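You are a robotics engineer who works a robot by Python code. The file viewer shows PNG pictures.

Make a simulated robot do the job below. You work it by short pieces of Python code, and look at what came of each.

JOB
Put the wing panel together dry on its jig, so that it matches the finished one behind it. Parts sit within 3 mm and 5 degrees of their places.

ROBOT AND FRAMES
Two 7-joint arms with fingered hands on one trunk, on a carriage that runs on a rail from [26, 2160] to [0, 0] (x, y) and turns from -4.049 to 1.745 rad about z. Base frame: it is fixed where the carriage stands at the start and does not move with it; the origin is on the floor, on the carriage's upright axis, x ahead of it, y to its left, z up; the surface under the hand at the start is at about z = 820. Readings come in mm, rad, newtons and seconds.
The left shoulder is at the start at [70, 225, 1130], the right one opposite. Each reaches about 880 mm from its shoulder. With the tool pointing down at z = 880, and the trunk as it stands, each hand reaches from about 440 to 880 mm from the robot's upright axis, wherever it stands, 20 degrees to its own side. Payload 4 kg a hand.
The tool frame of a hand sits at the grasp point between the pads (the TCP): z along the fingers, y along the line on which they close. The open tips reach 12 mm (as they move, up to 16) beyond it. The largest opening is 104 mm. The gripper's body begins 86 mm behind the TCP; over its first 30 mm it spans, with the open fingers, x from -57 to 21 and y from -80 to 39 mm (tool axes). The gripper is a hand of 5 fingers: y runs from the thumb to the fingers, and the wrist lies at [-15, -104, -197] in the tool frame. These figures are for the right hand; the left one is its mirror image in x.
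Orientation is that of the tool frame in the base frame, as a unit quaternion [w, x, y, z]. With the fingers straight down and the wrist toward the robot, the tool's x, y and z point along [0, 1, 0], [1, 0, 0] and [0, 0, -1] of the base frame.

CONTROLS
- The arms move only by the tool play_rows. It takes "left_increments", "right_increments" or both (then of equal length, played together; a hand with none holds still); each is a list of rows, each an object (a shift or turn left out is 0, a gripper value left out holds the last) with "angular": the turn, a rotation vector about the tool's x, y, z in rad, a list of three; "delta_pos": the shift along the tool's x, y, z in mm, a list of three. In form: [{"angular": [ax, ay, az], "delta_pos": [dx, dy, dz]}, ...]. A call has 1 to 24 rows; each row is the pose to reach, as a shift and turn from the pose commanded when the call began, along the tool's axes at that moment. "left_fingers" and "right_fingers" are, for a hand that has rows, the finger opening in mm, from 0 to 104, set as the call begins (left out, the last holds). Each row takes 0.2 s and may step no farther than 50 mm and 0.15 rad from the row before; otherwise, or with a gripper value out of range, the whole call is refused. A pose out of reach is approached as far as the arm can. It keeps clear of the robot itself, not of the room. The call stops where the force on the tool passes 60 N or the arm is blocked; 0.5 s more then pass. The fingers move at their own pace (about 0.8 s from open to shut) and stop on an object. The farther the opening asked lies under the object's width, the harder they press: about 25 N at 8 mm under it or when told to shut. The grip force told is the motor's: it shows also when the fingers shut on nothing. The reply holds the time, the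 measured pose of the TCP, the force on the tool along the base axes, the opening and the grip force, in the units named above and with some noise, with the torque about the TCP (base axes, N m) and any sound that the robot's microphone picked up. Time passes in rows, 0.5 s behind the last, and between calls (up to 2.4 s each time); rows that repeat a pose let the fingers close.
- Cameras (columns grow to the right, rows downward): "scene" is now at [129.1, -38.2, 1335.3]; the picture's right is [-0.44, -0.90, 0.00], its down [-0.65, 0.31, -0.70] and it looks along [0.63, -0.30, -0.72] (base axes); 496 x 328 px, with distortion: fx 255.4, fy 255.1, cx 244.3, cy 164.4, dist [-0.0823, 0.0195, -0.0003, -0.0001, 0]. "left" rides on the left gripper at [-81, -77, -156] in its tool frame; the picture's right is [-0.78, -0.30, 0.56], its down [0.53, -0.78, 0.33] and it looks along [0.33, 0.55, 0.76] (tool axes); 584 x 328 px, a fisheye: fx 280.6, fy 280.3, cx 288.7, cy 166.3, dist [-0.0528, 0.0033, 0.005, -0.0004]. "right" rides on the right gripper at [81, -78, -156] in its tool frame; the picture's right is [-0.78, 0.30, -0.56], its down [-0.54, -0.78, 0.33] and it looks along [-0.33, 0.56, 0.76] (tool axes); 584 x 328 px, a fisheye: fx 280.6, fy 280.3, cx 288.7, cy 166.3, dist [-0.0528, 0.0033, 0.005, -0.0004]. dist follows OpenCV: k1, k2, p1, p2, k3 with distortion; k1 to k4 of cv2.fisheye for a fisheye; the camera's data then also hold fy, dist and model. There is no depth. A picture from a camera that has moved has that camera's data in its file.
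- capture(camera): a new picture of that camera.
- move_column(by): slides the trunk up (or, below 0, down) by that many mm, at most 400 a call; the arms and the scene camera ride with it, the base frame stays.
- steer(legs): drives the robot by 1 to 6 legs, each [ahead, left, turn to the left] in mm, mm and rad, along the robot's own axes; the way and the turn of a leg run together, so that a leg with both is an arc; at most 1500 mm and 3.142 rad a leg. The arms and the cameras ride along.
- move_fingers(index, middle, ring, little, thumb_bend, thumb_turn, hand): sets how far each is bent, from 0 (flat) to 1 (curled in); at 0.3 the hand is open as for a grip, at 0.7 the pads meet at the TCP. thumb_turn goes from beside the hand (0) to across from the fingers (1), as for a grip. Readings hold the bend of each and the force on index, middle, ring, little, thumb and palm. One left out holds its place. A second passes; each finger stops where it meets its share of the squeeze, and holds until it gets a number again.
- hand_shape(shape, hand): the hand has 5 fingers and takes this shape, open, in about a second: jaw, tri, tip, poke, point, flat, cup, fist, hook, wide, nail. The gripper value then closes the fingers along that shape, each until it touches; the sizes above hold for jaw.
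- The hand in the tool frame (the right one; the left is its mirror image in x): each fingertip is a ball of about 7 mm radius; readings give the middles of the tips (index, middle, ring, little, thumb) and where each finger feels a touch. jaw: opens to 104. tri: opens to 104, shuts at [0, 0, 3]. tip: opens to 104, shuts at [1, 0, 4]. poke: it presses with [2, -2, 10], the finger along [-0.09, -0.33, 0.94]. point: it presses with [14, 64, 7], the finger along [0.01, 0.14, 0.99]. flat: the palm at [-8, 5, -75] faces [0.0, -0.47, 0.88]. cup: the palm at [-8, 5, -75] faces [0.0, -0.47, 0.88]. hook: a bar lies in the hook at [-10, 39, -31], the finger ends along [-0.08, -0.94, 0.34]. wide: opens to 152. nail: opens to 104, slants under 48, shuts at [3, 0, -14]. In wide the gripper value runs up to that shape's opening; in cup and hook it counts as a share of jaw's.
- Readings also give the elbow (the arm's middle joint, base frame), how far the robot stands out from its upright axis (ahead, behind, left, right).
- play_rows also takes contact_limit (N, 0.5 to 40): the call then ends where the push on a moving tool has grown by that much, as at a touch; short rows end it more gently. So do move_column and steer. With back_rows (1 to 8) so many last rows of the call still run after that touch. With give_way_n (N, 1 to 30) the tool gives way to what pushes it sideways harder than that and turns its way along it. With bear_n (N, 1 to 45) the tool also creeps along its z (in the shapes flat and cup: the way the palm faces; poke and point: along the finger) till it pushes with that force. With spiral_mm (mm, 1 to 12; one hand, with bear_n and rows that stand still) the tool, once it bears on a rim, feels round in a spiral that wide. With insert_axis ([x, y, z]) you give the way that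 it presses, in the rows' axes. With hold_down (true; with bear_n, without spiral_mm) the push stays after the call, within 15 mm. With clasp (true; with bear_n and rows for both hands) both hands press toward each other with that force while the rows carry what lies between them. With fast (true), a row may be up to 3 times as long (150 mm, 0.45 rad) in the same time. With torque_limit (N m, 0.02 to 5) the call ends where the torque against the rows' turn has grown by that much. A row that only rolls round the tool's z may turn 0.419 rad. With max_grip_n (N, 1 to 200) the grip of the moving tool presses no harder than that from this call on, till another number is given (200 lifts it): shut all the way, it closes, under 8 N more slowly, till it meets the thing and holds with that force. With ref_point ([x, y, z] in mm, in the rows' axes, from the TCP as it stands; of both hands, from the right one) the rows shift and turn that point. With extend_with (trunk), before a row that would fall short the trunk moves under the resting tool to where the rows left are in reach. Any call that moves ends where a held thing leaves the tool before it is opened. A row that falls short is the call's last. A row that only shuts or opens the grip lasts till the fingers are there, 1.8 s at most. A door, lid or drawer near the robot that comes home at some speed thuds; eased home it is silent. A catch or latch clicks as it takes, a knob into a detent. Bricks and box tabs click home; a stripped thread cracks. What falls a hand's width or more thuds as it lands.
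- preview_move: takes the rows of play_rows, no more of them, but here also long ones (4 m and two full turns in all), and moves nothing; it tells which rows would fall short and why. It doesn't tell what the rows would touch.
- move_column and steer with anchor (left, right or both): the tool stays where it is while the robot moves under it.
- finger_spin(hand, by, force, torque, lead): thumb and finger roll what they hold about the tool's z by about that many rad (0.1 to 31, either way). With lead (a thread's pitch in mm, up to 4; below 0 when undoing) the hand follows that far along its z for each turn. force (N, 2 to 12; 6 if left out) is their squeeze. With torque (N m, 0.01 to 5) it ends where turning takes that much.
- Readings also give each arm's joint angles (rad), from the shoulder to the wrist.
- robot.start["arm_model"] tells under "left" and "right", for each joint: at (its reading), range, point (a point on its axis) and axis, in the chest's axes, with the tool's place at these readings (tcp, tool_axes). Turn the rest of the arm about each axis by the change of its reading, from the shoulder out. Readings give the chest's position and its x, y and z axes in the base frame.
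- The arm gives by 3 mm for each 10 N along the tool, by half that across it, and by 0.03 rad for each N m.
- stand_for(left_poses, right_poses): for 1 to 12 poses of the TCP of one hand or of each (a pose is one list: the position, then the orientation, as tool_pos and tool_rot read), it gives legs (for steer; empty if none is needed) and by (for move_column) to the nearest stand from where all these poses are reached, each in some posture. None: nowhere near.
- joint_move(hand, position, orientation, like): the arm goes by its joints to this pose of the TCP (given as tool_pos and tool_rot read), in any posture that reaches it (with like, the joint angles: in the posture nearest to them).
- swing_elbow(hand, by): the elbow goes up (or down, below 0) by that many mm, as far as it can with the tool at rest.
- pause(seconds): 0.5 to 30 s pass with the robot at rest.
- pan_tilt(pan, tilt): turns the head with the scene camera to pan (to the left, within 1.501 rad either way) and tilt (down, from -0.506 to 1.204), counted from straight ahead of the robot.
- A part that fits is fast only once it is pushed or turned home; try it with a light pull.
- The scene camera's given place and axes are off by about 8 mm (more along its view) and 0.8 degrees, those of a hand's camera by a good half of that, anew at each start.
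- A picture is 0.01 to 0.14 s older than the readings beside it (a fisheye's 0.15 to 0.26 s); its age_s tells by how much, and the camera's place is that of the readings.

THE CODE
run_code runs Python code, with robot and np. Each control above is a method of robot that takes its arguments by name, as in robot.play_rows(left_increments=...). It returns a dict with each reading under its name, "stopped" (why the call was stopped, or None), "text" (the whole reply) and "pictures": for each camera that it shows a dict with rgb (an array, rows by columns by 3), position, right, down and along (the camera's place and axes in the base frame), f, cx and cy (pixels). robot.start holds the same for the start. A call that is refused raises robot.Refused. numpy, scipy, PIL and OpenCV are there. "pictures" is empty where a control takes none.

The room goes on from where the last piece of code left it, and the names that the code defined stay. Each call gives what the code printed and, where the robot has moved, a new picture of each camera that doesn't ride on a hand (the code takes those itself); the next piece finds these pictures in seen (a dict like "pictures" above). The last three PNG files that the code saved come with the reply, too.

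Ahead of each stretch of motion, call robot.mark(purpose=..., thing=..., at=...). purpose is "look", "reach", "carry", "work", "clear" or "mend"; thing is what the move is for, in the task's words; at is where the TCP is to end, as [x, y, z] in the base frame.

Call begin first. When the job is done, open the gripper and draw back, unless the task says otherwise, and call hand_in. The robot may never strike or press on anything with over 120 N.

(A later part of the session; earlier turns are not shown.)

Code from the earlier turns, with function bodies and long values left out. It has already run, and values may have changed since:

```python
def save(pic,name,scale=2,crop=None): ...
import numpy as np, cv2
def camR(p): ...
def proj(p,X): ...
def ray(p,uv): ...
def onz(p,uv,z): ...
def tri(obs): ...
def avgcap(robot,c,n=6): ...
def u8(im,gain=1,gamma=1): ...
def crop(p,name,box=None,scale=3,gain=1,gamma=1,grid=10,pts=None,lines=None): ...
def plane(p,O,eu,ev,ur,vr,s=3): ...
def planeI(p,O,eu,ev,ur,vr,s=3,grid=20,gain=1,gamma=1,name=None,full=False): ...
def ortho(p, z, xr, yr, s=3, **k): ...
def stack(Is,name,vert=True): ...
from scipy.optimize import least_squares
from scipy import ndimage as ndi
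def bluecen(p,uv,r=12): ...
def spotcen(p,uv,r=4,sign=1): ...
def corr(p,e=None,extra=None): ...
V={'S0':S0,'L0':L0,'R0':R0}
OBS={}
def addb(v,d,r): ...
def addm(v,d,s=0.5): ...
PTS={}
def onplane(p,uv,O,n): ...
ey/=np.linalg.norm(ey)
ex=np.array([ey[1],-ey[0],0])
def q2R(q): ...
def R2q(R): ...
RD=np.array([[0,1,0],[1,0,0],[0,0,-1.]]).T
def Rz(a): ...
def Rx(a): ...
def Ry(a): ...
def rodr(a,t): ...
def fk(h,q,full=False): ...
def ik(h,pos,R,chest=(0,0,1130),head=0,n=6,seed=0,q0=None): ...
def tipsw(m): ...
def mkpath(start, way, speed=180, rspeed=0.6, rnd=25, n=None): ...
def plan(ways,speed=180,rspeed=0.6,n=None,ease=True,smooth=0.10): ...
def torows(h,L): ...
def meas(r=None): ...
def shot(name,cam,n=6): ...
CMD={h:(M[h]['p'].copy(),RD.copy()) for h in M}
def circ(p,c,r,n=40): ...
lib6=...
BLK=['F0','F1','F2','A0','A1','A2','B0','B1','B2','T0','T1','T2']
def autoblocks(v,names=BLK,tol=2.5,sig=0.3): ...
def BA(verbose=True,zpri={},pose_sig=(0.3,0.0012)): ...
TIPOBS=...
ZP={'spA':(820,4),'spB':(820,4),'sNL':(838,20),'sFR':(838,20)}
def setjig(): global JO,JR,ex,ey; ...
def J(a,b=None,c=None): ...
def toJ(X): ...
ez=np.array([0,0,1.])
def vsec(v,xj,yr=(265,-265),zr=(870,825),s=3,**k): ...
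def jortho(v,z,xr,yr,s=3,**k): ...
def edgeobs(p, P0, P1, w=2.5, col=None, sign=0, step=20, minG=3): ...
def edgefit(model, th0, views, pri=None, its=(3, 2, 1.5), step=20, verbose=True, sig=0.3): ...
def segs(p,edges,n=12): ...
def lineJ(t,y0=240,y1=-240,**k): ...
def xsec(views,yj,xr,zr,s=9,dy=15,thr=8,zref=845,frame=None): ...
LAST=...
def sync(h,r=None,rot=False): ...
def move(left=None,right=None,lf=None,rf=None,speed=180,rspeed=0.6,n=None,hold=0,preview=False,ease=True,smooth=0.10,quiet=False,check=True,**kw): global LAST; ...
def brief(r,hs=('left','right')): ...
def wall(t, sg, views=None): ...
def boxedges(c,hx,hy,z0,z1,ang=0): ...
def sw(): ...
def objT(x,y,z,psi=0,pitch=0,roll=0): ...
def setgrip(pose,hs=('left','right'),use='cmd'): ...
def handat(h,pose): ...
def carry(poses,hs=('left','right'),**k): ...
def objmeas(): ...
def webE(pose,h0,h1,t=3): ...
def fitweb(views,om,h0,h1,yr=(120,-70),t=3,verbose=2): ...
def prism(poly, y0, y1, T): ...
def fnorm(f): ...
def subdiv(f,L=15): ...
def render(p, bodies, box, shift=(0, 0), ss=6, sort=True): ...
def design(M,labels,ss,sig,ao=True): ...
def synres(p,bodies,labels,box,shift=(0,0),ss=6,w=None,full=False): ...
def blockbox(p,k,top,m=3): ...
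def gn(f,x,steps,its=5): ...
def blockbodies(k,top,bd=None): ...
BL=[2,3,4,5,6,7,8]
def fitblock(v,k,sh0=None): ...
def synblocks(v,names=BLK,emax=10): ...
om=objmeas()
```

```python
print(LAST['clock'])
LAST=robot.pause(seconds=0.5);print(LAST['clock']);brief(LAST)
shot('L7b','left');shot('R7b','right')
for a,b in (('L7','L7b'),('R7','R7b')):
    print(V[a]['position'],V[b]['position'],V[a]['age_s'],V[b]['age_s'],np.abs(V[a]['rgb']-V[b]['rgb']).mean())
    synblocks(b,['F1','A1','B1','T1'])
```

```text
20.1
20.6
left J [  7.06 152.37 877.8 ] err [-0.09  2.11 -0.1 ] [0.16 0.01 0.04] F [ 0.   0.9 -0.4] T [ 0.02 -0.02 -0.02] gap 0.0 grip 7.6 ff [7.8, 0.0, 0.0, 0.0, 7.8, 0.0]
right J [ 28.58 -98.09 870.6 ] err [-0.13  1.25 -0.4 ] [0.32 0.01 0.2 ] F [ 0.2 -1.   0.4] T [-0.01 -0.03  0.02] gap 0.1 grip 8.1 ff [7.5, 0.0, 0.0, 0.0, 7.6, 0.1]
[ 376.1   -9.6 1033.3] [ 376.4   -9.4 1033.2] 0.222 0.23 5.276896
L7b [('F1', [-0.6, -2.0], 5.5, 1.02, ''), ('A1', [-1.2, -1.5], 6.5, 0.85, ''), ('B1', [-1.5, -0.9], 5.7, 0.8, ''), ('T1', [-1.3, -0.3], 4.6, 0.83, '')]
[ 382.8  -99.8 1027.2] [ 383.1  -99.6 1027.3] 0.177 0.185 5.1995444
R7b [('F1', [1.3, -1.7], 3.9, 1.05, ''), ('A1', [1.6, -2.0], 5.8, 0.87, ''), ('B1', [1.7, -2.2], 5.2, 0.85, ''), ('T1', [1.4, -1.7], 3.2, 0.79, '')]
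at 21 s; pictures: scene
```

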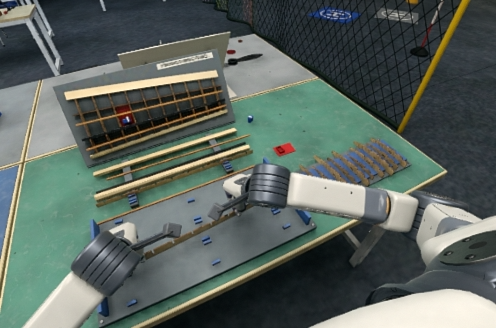

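```python
src=lib6.replace("r.append((Ex/np.repeat(pose_sig,3)).ravel())","r.append((Ex/np.array([np.repeat(V[v].get('psig',pose_sig),3) for v in views])).ravel())").replace("TIPOBS=[]","")
exec(src);open('lib6.py','w').write("TIPOBS=[]"+src)
for v in ['L2','R2','L3','R3','R4','L5','R5','L7','R7']: V[v]['psig']=(2.5,0.004)
for v in ['L1','R1','S1']: V[v]['psig']=(1.0,0.0012)
TIPOBS[:]=[t for t in TIPOBS]
synblocks('L6',['T0','T1']);synblocks('R6',['T1','T2']);synblocks('R7b',['A2'])
BA(BLK+['spA','spB','sNR'],ZP,pose_sig=(0.25,0.001))
setjig();RJ=JR@RD;print(JO,np.degrees(np.arctan2(ex[1],ex[0])))
for k in BLK: print(k,toJ(PTS[k]))
print('rack check',fitweb(['L6','R6'],[209.5,0,835.8,0,0],27.5,15.4))
om=objmeas();print(om[:3],om[3]*250)
for vs in (['L7b'],['R7b'],['L7b','R7b']): fitweb(vs,om,27.5,15.4)
```

```text
L6 [('T0', [-0.2, -0.4], 5.3, 0.76, ''), ('T1', [0.1, -0.2], 5.2, 1.0, '')]
R6 [('T1', [2.7, 1.1], 2.8, 1.02, '')]
R7b [('A2', [1.6, -1.4], 3.4, 0.87, '')]
scene [ 1.19  8.44 -0.68] [-0.54 -0.34  1.17] sd [1.56 1.63 1.  ] [0.14 0.14 0.1 ]
left [-1.04 -0.12  8.88] [-0.05  0.23 -0.02] sd [0.51 0.44 0.78] [0.09 0.11 0.09]
right [ 0.81 -0.29  1.46] [-0.3   0.23  0.36] sd [0.45 0.48 0.72] [0.11 0.08 0.07]
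L0 rms 0.13 {} [-0.06 -0.16 -0.05] [-0.02  0.04 -0.  ]
L1 rms 0.04 {} [-0.41  0.08 -0.2 ] [ 0.01  0.01 -0.04]
L2 rms 0.38 {} [ 0.87  0.11 -0.21] [ 0.01 -0.04 -0.01]
L3 rms 0.01 {} [ 1.    0.94 -1.5 ] [ 0.02 -0.03  0.04]
L5 rms 0.0 {} [-0.64 -0.07  0.45] [-0.    0.02  0.02]
L6 rms 0.07 {} [ 0.22 -0.02  0.08] [-0.   -0.03  0.04]
L7 rms 0.04 {} [2.16 0.31 0.56] [-0.   -0.11  0.23]
L7b rms 0.07 {} [0.   0.13 0.06] [ 0.02 -0.03 -0.03]
R0 rms 0.19 {} [0.11 0.05 0.07] [ 0.04 -0.06 -0.04]
R1 rms 0.08 {} [-0.09 -0.27  0.02] [-0.    0.01 -0.03]
R2 rms 0.3 {} [ 0.63 -0.04  1.31] [-0.02  0.01  0.08]
R3 rms 0.06 {} [ 0.42 -0.22  0.62] [-0.11  0.01  0.34]
R4 rms 0.09 {} [-1.33 -0.18  1.51] [-0.07 -0.   -0.15]
R5 rms 0.0 {} [-0.13 -1.28 -0.12] [-0.03  0.    0.  ]
R6 rms 0.09 {} [-0.08  0.37  0.03] [0.05 0.01 0.  ]
R7 rms 0.03 {} [ 1.05 -0.8   0.29] [-0.06 -0.04  0.24]
R7b rms 0.07 {} [-0.18 -0.33 -0.23] [-0.06  0.06  0.01]
S0 rms 0.2 {} [-0.    0.   -0.02] [ 0.   -0.    0.01]
S1 rms 0.09 {} [-0.12 -0.02  0.13] [ 0.01  0.01 -0.02]
L0t rms 0.85 {'tip4': [1.3, 0.9]} [0. 0. 0.] [0. 0. 0.]
R0t rms 0.83 {'tip7': [0.4, -1.6]} [0. 0. 0.] [0. 0. 0.]
F0 [370.66 124.78 845.58] [0.73 0.75 0.87]
F1 [376.   -74.53 845.71] [0.44 0.45 0.84]
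F2 [ 380.96 -274.46  845.59] [0.55 0.5  0.86]
A0 [441.57 124.6  845.39] [0.77 0.7  0.86]
A1 [438.77 -74.71 845.37] [0.44 0.41 0.82]
A2 [ 435.81 -274.49  845.32] [0.52 0.45 0.81]
B0 [519.08 123.59 845.47] [0.64 0.58 0.86]
B1 [505.08 -75.66 845.45] [0.46 0.38 0.8 ]
B2 [ 490.59 -275.23  845.32] [0.55 0.43 0.84]
T0 [594.98 120.19 845.36] [0.56 0.61 0.85]
T1 [574.13 -79.18 845.44] [0.47 0.36 0.8 ]
T2 [ 553.09 -278.46  845.78] [0.57 0.43 0.85]
spA [ 698.67 -560.1   821.9 ] [2.5  1.88 2.3 ]
spB [863.83 226.66 821.9 ] [2.44 1.72 2.29]
sNR [ 354.4  -338.54  840.21] [0.97 0.92 2.28]
[438.72 -74.87   0.  ] -0.8267674144038176
F0 [-70.94 198.64 845.58]
F1 [-62.72  -0.57 845.71]
F2 [ -54.87 -200.41  845.59]
A0 [ -0.03 199.49 845.39]
A1 [  0.05   0.16 845.37]
A2 [  -0.03 -199.65  845.32]
B0 [ 77.49 199.6  845.47]
B1 [ 66.37   0.16 845.45]
B2 [  54.75 -199.6   845.32]
T0 [153.43 197.29 845.36]
T1 [135.46  -2.36 845.44]
T2 [ 117.29 -201.92  845.78]
th [210.06  -0.5    0.56] sd [0.07 0.24 0.09]
[(0, 'L6', 9, -0.15), (0, 'R6', 9, 0.21), (1, 'L6', 10, -0.18), (1, 'R6', 10, 0.17)]
rack check [210.06  -0.5    0.56]
[ 20.17   1.91 854.72] 22.783024046840733
th [20.06 21.13  0.6 ] sd [0.08 0.23 0.1 ]
[(0, 'L7b', 9, -0.01), (1, 'L7b', 10, 0.02)]
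th [20.59 20.64  0.46] sd [0.09 0.25 0.1 ]
[(0, 'R7b', 9, -0.03), (1, 'R7b', 10, -0.02)]
th [20.33 21.07  0.51] sd [0.15 0.35 0.17]
[(0, 'L7b', 9, -0.38), (0, 'R7b', 9, 0.42), (1, 'L7b', 10, -0.25), (1, 'R7b', 10, 0.37)]
at 21 s; pictures: none, as the robot has not moved
```

```python
src=src.replace("        return np.concatenate(r)\n    x0=","        r.append(np.array([(np.linalg.norm(X[idx[a]]-X[idx[b]])-L_)/s_ for a,b,L_,s_ in DIST]))\n        return np.concatenate(r)\n    x0=")
exec(src);open('lib6.py','w').write("TIPOBS=[]"+src)
DIST=[('A0','A1',200,0.1),('A1','A2',200,0.1)]
BA(['A0','A1','A2','B1'],ZP,pose_sig=(0.25,0.001))
setjig();RJ=JR@RD;print(JO,np.degrees(np.arctan2(ex[1],ex[0])))
for k in BLK: print(k,toJ(PTS[k]))
print('rack check',fitweb(['L6','R6'],[209.5,0,835.8,0,0],27.5,15.4))
om=objmeas();print(om[:3],om[3]*250)
for vs in (['L7b'],['R7b']): fitweb(vs,om,27.5,15.4)
O,Ro=objT(*om)
stack([planeI(corr(V[v]),O-Ro[:,0]*1.5,Ro[:,1],Ro[:,2],(140,-90),(35,-6),6.8,grid=25,full=True,gamma=0.7) for v in ['L7b','R7b']]+[planeI(corr(V[v]),J(208.3,0,835.8),ey,ez,(140,-90),(35,-6),6.8,grid=25,full=True,gamma=0.7) for v in ['L6','R6']],'a.png')
```

```text
scene [ 1.08  7.92 -1.17] [-0.59 -0.32  1.16] sd [1.55 1.55 0.91] [0.14 0.13 0.09]
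left [-1.03 -0.11  9.02] [-0.06  0.23 -0.01] sd [0.51 0.43 0.75] [0.09 0.11 0.09]
right [ 0.83 -0.31  1.58] [-0.32  0.23  0.35] sd [0.45 0.48 0.71] [0.1  0.08 0.07]
L0 rms 0.13 {} [-0.05 -0.18 -0.05] [-0.03  0.03 -0.  ]
L1 rms 0.05 {} [-0.35  0.05  0.  ] [ 0.    0.01 -0.05]
L2 rms 0.38 {} [ 0.9   0.08 -0.26] [ 0.01 -0.04 -0.02]
L3 rms 0.01 {} [ 1.03  0.96 -1.39] [ 0.03 -0.03  0.05]
L5 rms 0.0 {} [-0.6  -0.04  0.49] [0.   0.02 0.02]
L6 rms 0.08 {} [0.25 0.   0.08] [ 0.   -0.04  0.04]
L7 rms 0.04 {} [2.12 0.32 0.52] [ 0.   -0.1   0.23]
L7b rms 0.08 {} [-0.03  0.14  0.04] [ 0.02 -0.02 -0.03]
R0 rms 0.19 {} [0.11 0.01 0.09] [ 0.03 -0.06 -0.05]
R1 rms 0.08 {} [-0.09 -0.37  0.12] [-0.    0.01 -0.03]
R2 rms 0.3 {} [0.66 0.01 1.27] [-0.03  0.01  0.08]
R3 rms 0.07 {} [ 0.47 -0.16  0.53] [-0.11  0.01  0.34]
R4 rms 0.09 {} [-1.28 -0.23  1.52] [-0.06  0.   -0.15]
R5 rms 0.0 {} [-0.07 -1.24 -0.11] [-0.03  0.    0.  ]
R6 rms 0.09 {} [-0.05  0.39  0.03] [0.05 0.01 0.  ]
R7 rms 0.03 {} [ 0.99 -0.73  0.22] [-0.06 -0.04  0.24]
R7b rms 0.07 {} [-0.22 -0.29 -0.26] [-0.06  0.07  0.01]
S0 rms 0.2 {} [-0.    0.   -0.02] [ 0.   -0.    0.01]
S1 rms 0.1 {} [-0.07 -0.04  0.21] [ 0.01  0.   -0.02]
L0t rms 0.85 {'tip4': [1.4, 0.8]} [0. 0. 0.] [0. 0. 0.]
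R0t rms 0.82 {'tip7': [0.3, -1.6]} [0. 0. 0.] [0. 0. 0.]
A0 [441.79 125.28 845.  ] [0.75 0.41 0.78]
A1 [438.8  -74.67 845.04] [0.44 0.4  0.73]
A2 [ 435.82 -274.64  845.  ] [0.52 0.41 0.73]
B1 [505.15 -75.63 845.12] [0.45 0.37 0.72]
[438.8  -74.68   0.  ] -0.8558161388251484
F0 [-71.1  198.85 845.26]
F1 [-62.83  -0.75 845.4 ]
F2 [ -54.89 -200.73  845.28]
A0 [  0.   199.98 845.  ]
A1 [ -0.01   0.   845.04]
A2 [   0.   -199.99  845.  ]
B0 [ 77.42 199.74 845.14]
B1 [ 66.35   0.04 845.12]
B2 [  54.82 -199.88  844.99]
T0 [153.39 197.48 845.04]
T1 [135.48  -2.47 845.12]
T2 [ 117.4  -202.17  845.45]
th [210.02  -0.41   0.55] sd [0.06 0.24 0.09]
[(0, 'L6', 10, -0.13), (0, 'R6', 10, 0.19), (1, 'L6', 10, -0.19), (1, 'R6', 10, 0.17)]
rack check [210.02  -0.41   0.55]
[ 20.09   1.73 854.72] 22.90977301800491
th [19.9  21.19  0.59] sd [0.08 0.23 0.1 ]
[(0, 'L7b', 9, -0.01), (1, 'L7b', 10, 0.02)]
th [20.43 20.74  0.46] sd [0.09 0.25 0.1 ]
[(0, 'R7b', 9, -0.03), (1, 'R7b', 10, -0.02)]
at 21 s; pictures: a.png
```

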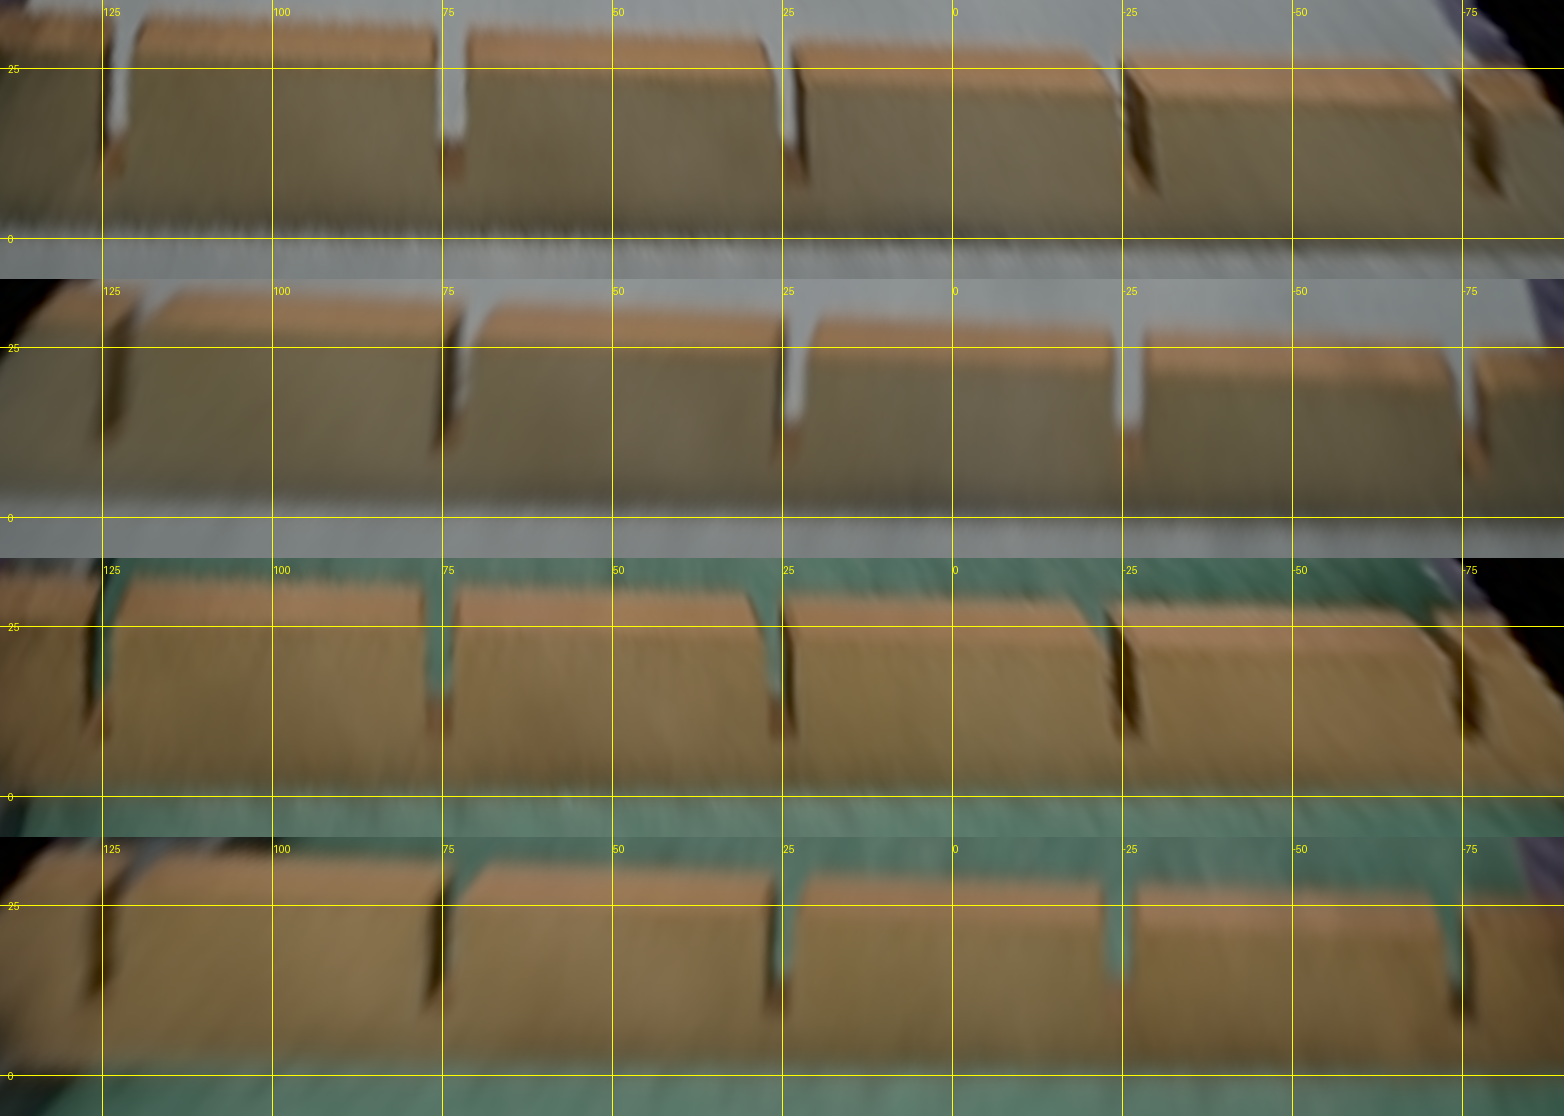

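```python
for h in CMD: sync(h)
setgrip((20.1,0.6,854.8,21/250,om[4]),use='meas')
carry([(0,0,849.5,0,0)],speed=40,rspeed=0.12,hold=2,contact_limit=5)
om=objmeas();print(om[:3],om[3:]*250)
shot('L8','left');shot('R8','right')
synblocks('L8',['F1','A1','B1','T1']);synblocks('R8',['F1','A1','B1','T1','A2'])
for vs in (['L8'],['R8']): fitweb(vs,om,27.5,15.4)
E=webE(om,27.5,15.4)
crop(V['L8'],'a.png',(170,0,584,328),3.8,grid=20);crop(V['R8'],'b.png',(0,0,414,328),3.8,grid=20)
```

```text
left J [  0.15 150.8  872.2 ] err [ 1.15 -1.54 -0.12] [-0.09  0.32 -0.09] F [ 0.8  1.4 -0.3] T [ 0.01 -0.02  0.06] gap 0.0 grip 7.8 ff [7.5, 0.0, 0.0, 0.0, 7.4, 0.0]
right J [  -1.6  -100.46  864.7 ] err [-1.76 -1.41 -0.72] [ 0.23 -0.    0.07] F [-0.3 -1.1  0. ] T [ 0.02  0.04 -0.04] gap 0.1 grip 7.7 ff [7.4, 0.0, 0.0, 0.0, 7.5, 0.0]
[ -0.61  -1.43 849.02] [-2.89  0.6 ]
L8 [('F1', [0.7, -2.4], 5.4, 0.97, ''), ('A1', [-0.1, -2.2], 14.7, 0.39, 'X'), ('B1', [-0.0, -1.7], 5.3, 0.84, ''), ('T1', [0.0, -1.3], 5.6, 0.83, '')]
R8 [('F1', [0.7, 0.5], 3.7, 0.97, ''), ('A1', [1.1, 0.4], 14.2, 0.38, 'X'), ('B1', [0.1, 0.4], 3.9, 0.83, ''), ('T1', [0.0, 0.7], 9.2, 0.75, ''), ('A2', [-0.5, -0.4], 10.8, 0.35, 'X')]
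th [-1.33 -8.76 16.58] sd None
[(0, 'L8', 4, 0.02)]
th [ 1.13 -1.85  0.83] sd [0.09 0.24 0.11]
[(0, 'R8', 9, 0.01), (1, 'R8', 10, -0.01)]
at 23 s; pictures: scene, a.png, b.png
```

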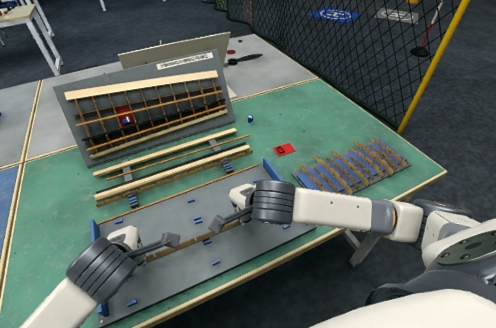

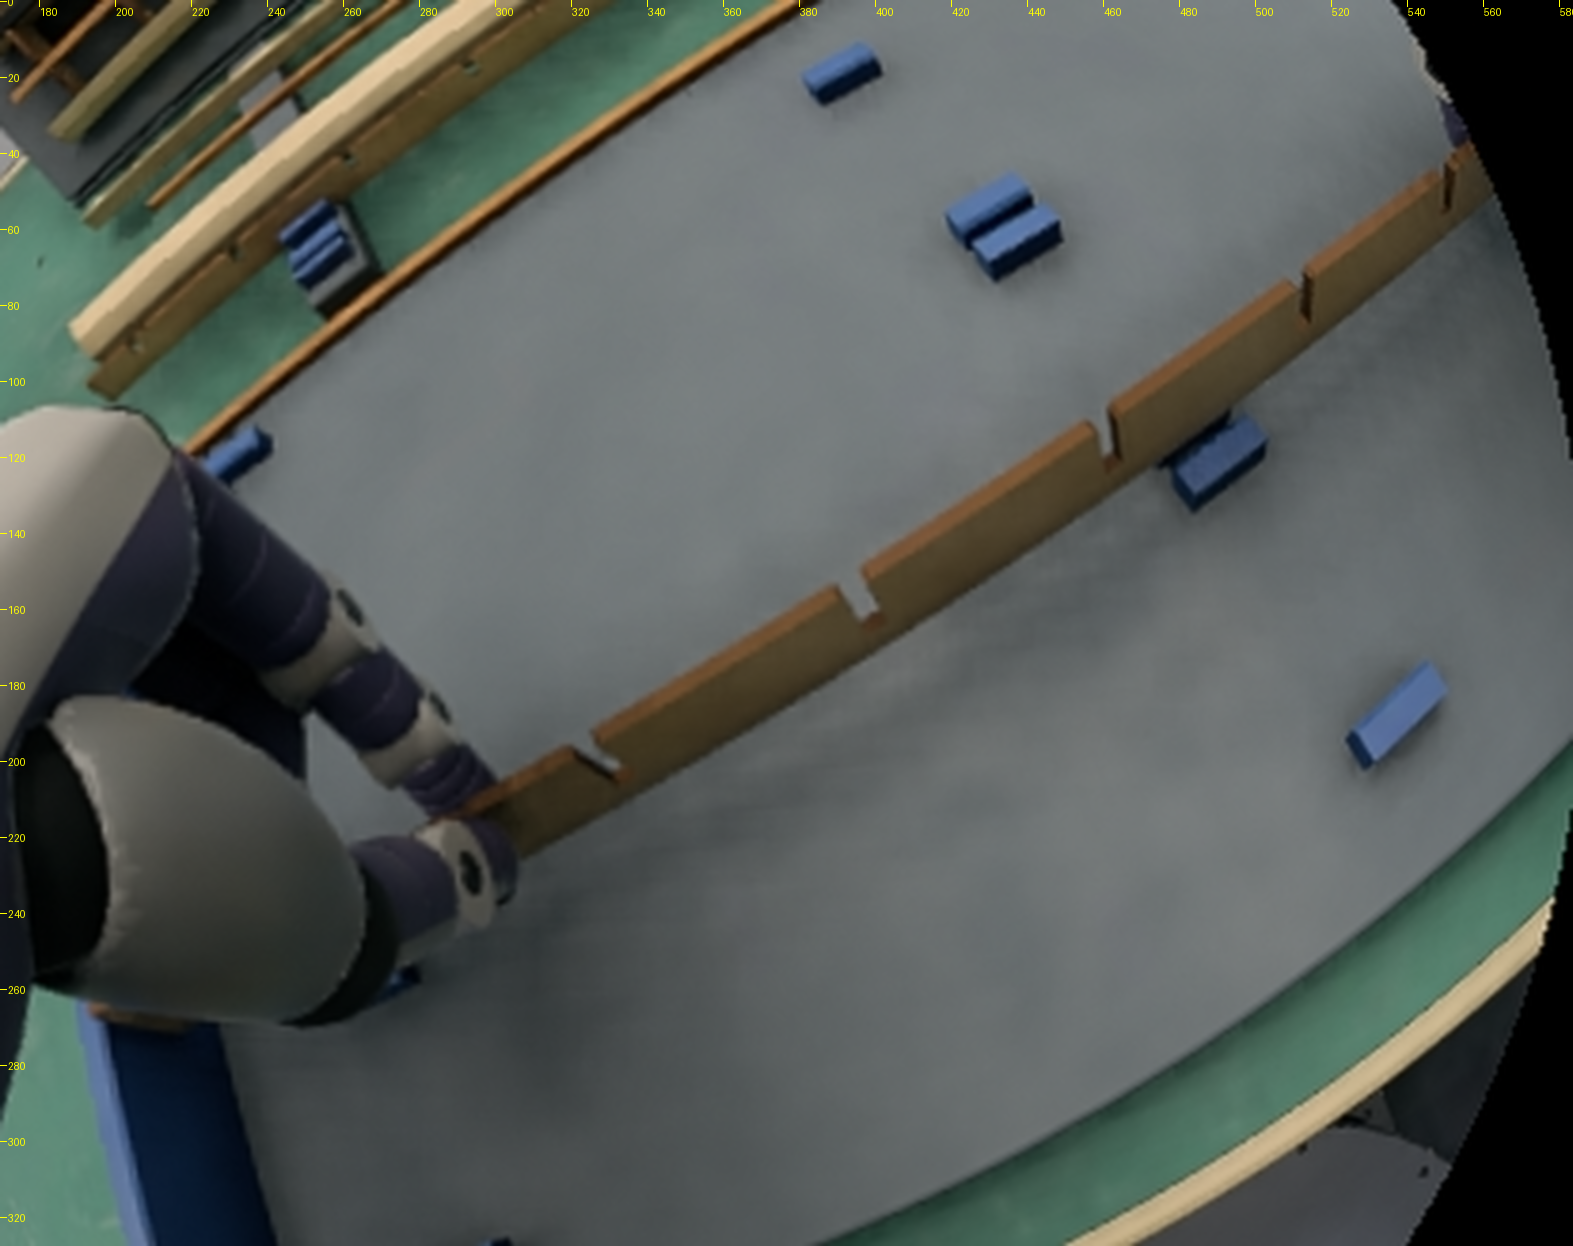

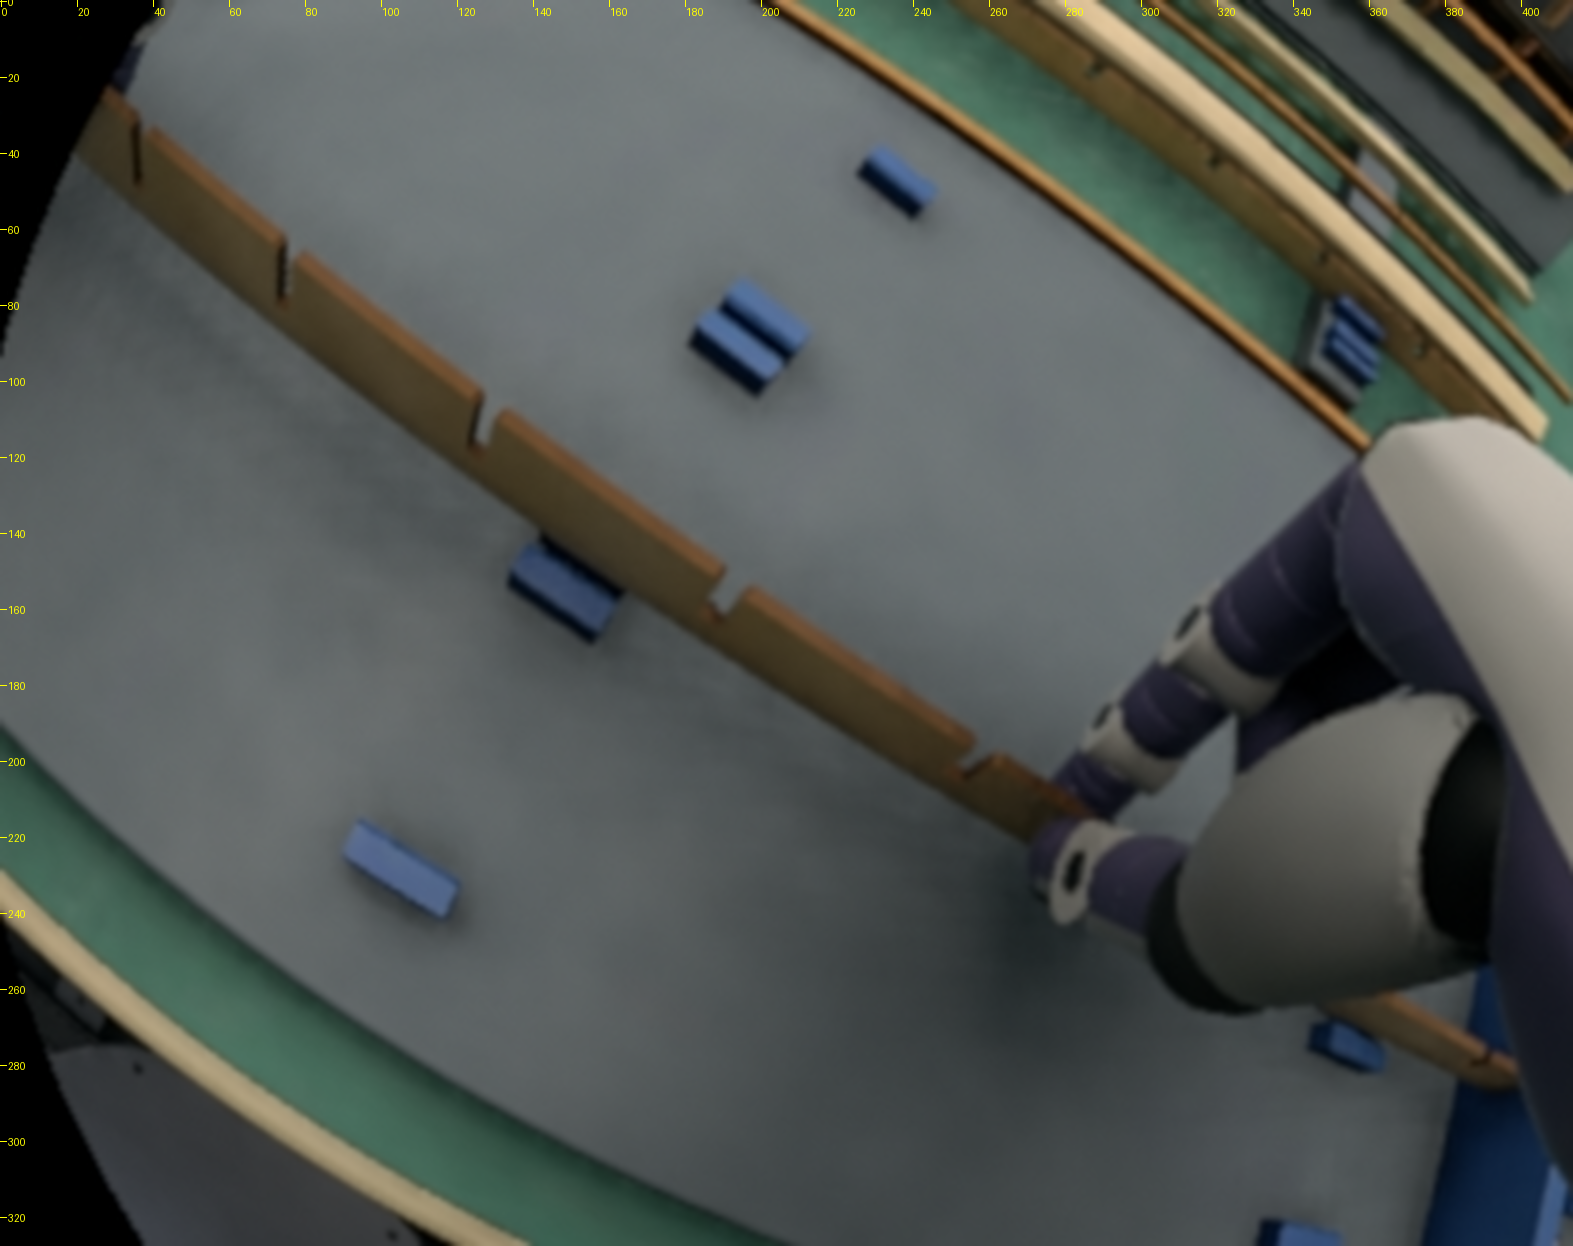

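```python
lib13=r'''
def locate(v,psig=(1.5,0.0012),verbose=True):
    ks=[k for vv,k in OBS if vv==v and k in PTS];X=np.array([PTS[k] for k in ks]);uv=np.array([OBS[(v,k)][0] for k in ks]);sg=np.array([OBS[(v,k)][1] for k in ks])
    f=lambda e:np.concatenate([((proj(corr(V[v],None,e),X)-uv)/sg[:,None]).ravel(),e/np.repeat(psig,3)])
    s=least_squares(f,np.zeros(6),x_scale=[1,1,1,.002,.002,.002],loss='soft_l1',f_scale=2);V[v]['extra']=s.x
    c=V[v]['position'];t=V[v].get('tp',c);dt=s.x[:3]+np.cross(s.x[3:],t-c)
    if verbose: print(v,'cam',s.x[:3]@JR,np.degrees(s.x[3:]),'tcp shift',dt@JR,'res',(f(s.x)[:-6]*np.repeat(sg,2)).round(1))
    return dt
'''
open('lib13.py','w').write(lib13);exec(lib13)
OBS.pop(('R8','T1'),None);synblocks('R8',['T1'],emax=7)
for v in ['L7b','R7b','L8','R8']: locate(v)
for v in ['L7b','R7b']: fitweb([v],[20.1,0.6,854.8,21/250,0.002],27.5,15.4)
for v in ['L8','R8']: fitweb([v],[0,-1,849.0,-0.005,0.002],27.5,15.4)
stack([jortho(v,849,(-20,20),(-90,140),6.8,grid=10,full=False,gamma=0.7) for v in ['L8','R8']]+[jortho('R8',849,(-20,20),(-260,-30),6.8,grid=10,gamma=0.7),jortho('L8',849,(-20,20),(30,260),6.8,grid=10,gamma=0.7)],'a.png')
```

```text
R8 [('T1', [0.0, 0.7], 9.2, 0.75, 'X')]
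L7b cam [-0.04  0.26  0.1 ] [ 0.   -0.02 -0.05] tcp shift [0.09 0.2  0.12] res [-0.1  0.  -0.   0.   0.1 -0.   0.  -0.1]
R7b cam [-0.35 -0.39 -0.41] [-0.04  0.03  0.02] tcp shift [-0.4  -0.46 -0.4 ] res [-0.   0.  -0.  -0.1 -0.1  0.1  0.   0.1  0.1 -0.1]
L8 cam [-0.91  1.02 -0.68] [ 0.01 -0.01 -0.03] tcp shift [-0.85  1.   -0.65] res [-0.1  0.   0.1 -0.  -0.  -0.1]
R8 cam [-0.04  0.42  0.42] [ 0.    0.   -0.04] tcp shift [-0.1   0.37  0.42] res [-0.1 -0.   0.1  0.1]
th [19.97 21.26  0.56] sd [0.08 0.23 0.09]
[(0, 'L7b', 10, -0.0), (1, 'L7b', 10, 0.01)]
th [20.44 20.83  0.42] sd [0.08 0.24 0.1 ]
[(0, 'R7b', 10, -0.02), (1, 'R7b', 10, -0.02)]
th [ 0.93 -1.84  0.88] sd [0.08 0.23 0.1 ]
[(0, 'L8', 10, 0.01), (1, 'L8', 10, -0.01)]
th [ 1.33 -2.04  0.84] sd [0.08 0.23 0.1 ]
[(0, 'R8', 9, -0.01), (1, 'R8', 10, -0.02)]
at 23 s; pictures: a.png
```

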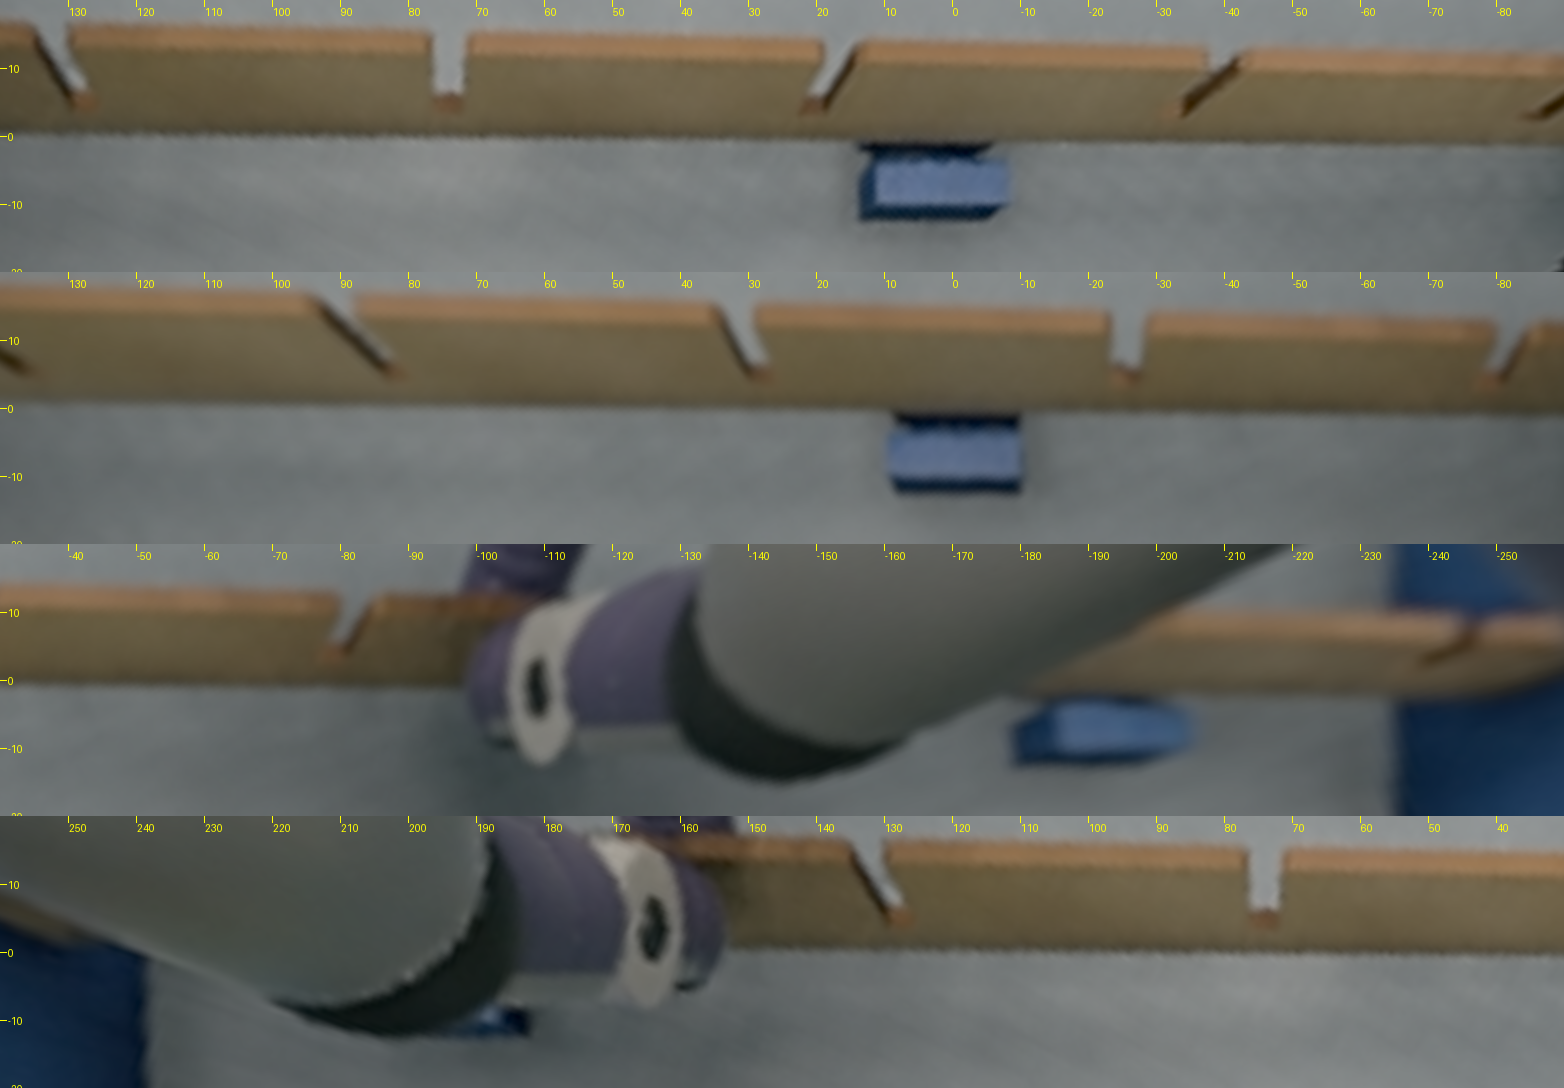

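```python
def shift2(a,b,box):
    x0,y0,x1,y1=box;A=np.asarray(V[a]['rgb'],np.float32).mean(2);B=np.asarray(V[b]['rgb'],np.float32).mean(2)
    Y,X=np.mgrid[y0:y1,x0:x1];t=A[y0:y1,x0:x1]
    def f(s):
        w=ndi.map_coordinates(B,[Y+s[1],X+s[0]],order=3);Mx=np.stack([w.ravel(),np.ones(w.size),X.ravel()-x0,Y.ravel()-y0],1);return Mx@np.linalg.lstsq(Mx,t.ravel(),rcond=None)[0]-t.ravel()
    s=least_squares(f,[0,0],diff_step=None,loss='soft_l1',f_scale=3);return s.x
for b in ['L0t','L1','L2','L3','L5','L6','L7','L7b','L8']:
    print(b,'bolt',shift2('L7',b,(45,250,90,290)),'thumb root',shift2('L7',b,(160,170,200,260)),'pivot',shift2('L7',b,(285,218,302,243)),'slot',shift2('L7',b,(385,145,410,172)))
for b in ['R0t','R1','R2','R3','R5','R6','R7','R7b','R8']:
    print(b,'bolt',shift2('R7',b,(460,270,495,305)),'thumb root',shift2('R7',b,(375,185,410,255)),'pivot',shift2('R7',b,(272,216,292,243)),'slot',shift2('R7',b,(178,145,203,172)))
stack([crop(V[v],None,(250,130,430,260),4,gamma=0.7) for v in ['L7','L7b']],'a.png',False)
```

```text
L0t bolt [-0.03  0.04] thumb root [-0.22  1.13] pivot [0. 0.] slot [0. 0.]
L1 bolt [0. 0.] thumb root [-0.1   1.08] pivot [0. 0.] slot [0. 0.]
L2 bolt [-0.01  0.02] thumb root [-0.08  0.05] pivot [0. 0.] slot [0. 0.]
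L3 bolt [0. 0.] thumb root [0. 0.] pivot [0. 0.] slot [0. 0.]
L5 bolt [-0.02  0.  ] thumb root [0. 0.] pivot [0. 0.] slot [0. 0.]
L6 bolt [-0.02 -0.  ] thumb root [-0.  0.] pivot [0. 0.] slot [0. 0.]
L7 bolt [0. 0.] thumb root [0. 0.] pivot [0. 0.] slot [0. 0.]
L7b bolt [-0.  0.] thumb root [ 0.01 -0.  ] pivot [0. 0.] slot [0. 0.]
L8 bolt [0. 0.] thumb root [ 0.01 -0.02] pivot [0. 0.] slot [0. 0.]
R0t bolt [0. 0.] thumb root [-0.  0.] pivot [0. 0.] slot [0. 0.]
R1 bolt [0. 0.] thumb root [-0.  0.] pivot [0. 0.] slot [0. 0.]
R2 bolt [0. 0.] thumb root [-0.  0.] pivot [0. 0.] slot [0. 0.]
R3 bolt [0. 0.] thumb root [-0.06  0.  ] pivot [0. 0.] slot [0. 0.]
R5 bolt [0. 0.] thumb root [-0.06 -0.06] pivot [0. 0.] slot [0. 0.]
R6 bolt [0. 0.] thumb root [-0.  0.] pivot [0. 0.] slot [0. 0.]
R7 bolt [0. 0.] thumb root [0. 0.] pivot [0. 0.] slot [0. 0.]
R7b bolt [0. 0.] thumb root [-0.05 -0.02] pivot [0. 0.] slot [0. 0.]
R8 bolt [0. 0.] thumb root [0. 0.] pivot [0. 0.] slot [0. 0.]
at 23 s; pictures: a.png
```

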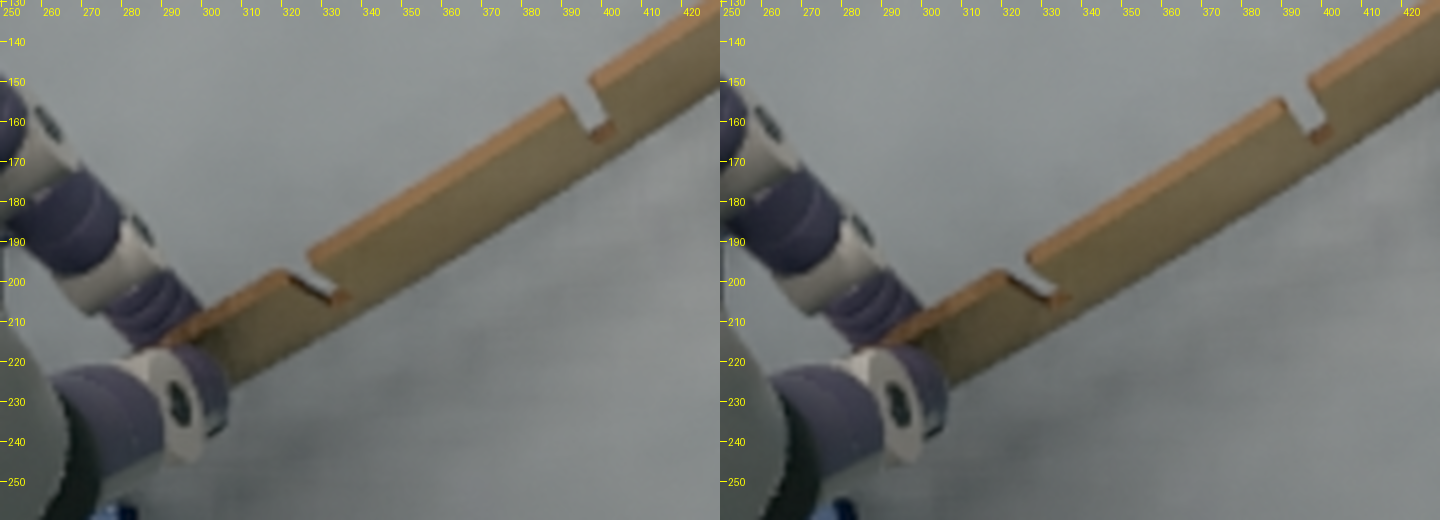

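```python
for v in V:
    p=V[v]
    if 'tp' in p: print(v,p['tR'].T@(p['position']-p['tp']),np.array2string(camR(p)@p['tR'],precision=4).replace('\n',''))
for v,pose in (('L7b',(19.97,0.6,854.8,21.26/250,0.002,0.56/20)),('L8',(0.93,-1,849,-1.84/250,0.002,0.88/20))):
    O,Ro=objT(*pose);p=corr(V[v]);X=O+np.array([[-1.5,125,0],[-1.5,75,0],[-1.5,-25,0]])@Ro.T
    print(v,proj(p,X).ravel(),((X-p['position'])@camR(p).T).ravel(),toJ(p['position']),toJ(p['tp']))
stack([crop(V[v],None,(290,130,430,230),5.5,gamma=0.7) for v in ['L7b','L8']],'a.png',False)
```

```text
L0 [ -79.96  -76.6  -155.33] [[-0.777  -0.2967  0.5552] [ 0.5345 -0.7769  0.3327] [ 0.3326  0.5553  0.7622]]
R0 [  80.9  -76.8 -155.4] [[-0.7746  0.2981 -0.5578] [-0.5366 -0.7765  0.3302] [-0.3347  0.5551  0.7615]]
L0t [ -79.96  -76.6  -155.33] [[-0.777  -0.2967  0.5552] [ 0.5345 -0.7769  0.3328] [ 0.3326  0.5553  0.7622]]
R0t [  81.   -76.8 -155.4] [[-0.7747  0.2977 -0.5579] [-0.5363 -0.7766  0.3304] [-0.3349  0.5552  0.7613]]
L1 [ -80.96  -78.4  -156.33] [[-0.7778 -0.2938  0.5556] [ 0.532  -0.7784  0.3332] [ 0.3346  0.5547  0.7618]]
R1 [  80.1   -76.74 -154.88] [[-0.7761  0.2964 -0.5567] [-0.5361 -0.775   0.3347] [-0.3322  0.5582  0.7603]]
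L2 [ -80.56  -77.7  -156.33] [[-0.7776 -0.2967  0.5543] [ 0.5339 -0.7772  0.333 ] [ 0.332   0.5549  0.7628]]
R2 [  81.4  -76.8 -154.9] [[-0.7752  0.2962 -0.558 ] [-0.5354 -0.7769  0.3313] [-0.3354  0.5556  0.7608]]
L3 [ -80.65  -78.98 -156.98] [[-0.7764 -0.2957  0.5566] [ 0.5348 -0.7763  0.3336] [ 0.3335  0.5567  0.7609]]
R3 [  80.77  -76.94 -154.8 ] [[-0.7763  0.2959 -0.5566] [-0.5346 -0.777   0.3325] [-0.3341  0.5556  0.7614]]
R4 [  79.85  -75.89 -154.61] [[-0.7768  0.2957 -0.556 ] [-0.534  -0.7772  0.3327] [-0.3337  0.5554  0.7617]]
L5 [ -79.53  -76.89 -156.29] [[-0.7772 -0.2951  0.5557] [ 0.5338 -0.7769  0.334 ] [ 0.3331  0.5562  0.7614]]
R5 [  83.04  -77.21 -154.81] [[-0.7765  0.2963 -0.5561] [-0.5343 -0.7774  0.3318] [-0.334   0.5548  0.762 ]]
L6 [ -79.24  -77.39 -155.38] [[-0.7771 -0.2958  0.5556] [ 0.5337 -0.7776  0.3325] [ 0.3337  0.5549  0.7621]]
R6 [  80.44  -77.69 -155.9 ] [[-0.7755  0.296  -0.5576] [-0.5351 -0.7769  0.3318] [-0.335   0.5557  0.7609]]
L7 [ -80.66  -77.72 -155.54] [[-0.7768 -0.297   0.5553] [ 0.5349 -0.7766  0.3328] [ 0.3324  0.5555  0.7622]]
R7 [  81.02  -76.66 -156.17] [[-0.7758  0.2959 -0.5573] [-0.5344 -0.7778  0.3309] [-0.3355  0.5545  0.7615]]
L7b [ -80.68  -77.52 -155.64] [[-0.7769 -0.2976  0.5549] [ 0.5348 -0.777   0.332 ] [ 0.3324  0.5547  0.7628]]
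R7b [  80.91  -76.57 -156.26] [[-0.7769  0.2949 -0.5563] [-0.533  -0.7784  0.3317] [-0.3352  0.5542  0.7619]]
L8 [ -81.19  -76.6  -156.04] [[-0.7766 -0.294   0.5572] [ 0.5337 -0.777   0.3338] [ 0.3348  0.5566  0.7603]]
R8 [  81.52  -74.96 -155.97] [[-0.7748  0.2979 -0.5576] [-0.5361 -0.777   0.33  ] [-0.335   0.5546  0.7617]]
L7b [340.41 207.57 402.91 168.94 510.33  91.83] [ 35.27  28.18 187.28  74.26   1.72 170.57 152.24 -51.21 137.14] [ -58.39   68.84 1027.04] [  6.33 152.29 877.8 ]
L8 [340.37 206.73 403.03 168.78 510.86  93.05] [ 35.34  27.68 187.84  74.56   1.62 171.04 153.01 -50.5  137.44] [ -70.61   74.36 1021.94] [  0.15 150.8  872.2 ]
at 23 s; pictures: a.png
```

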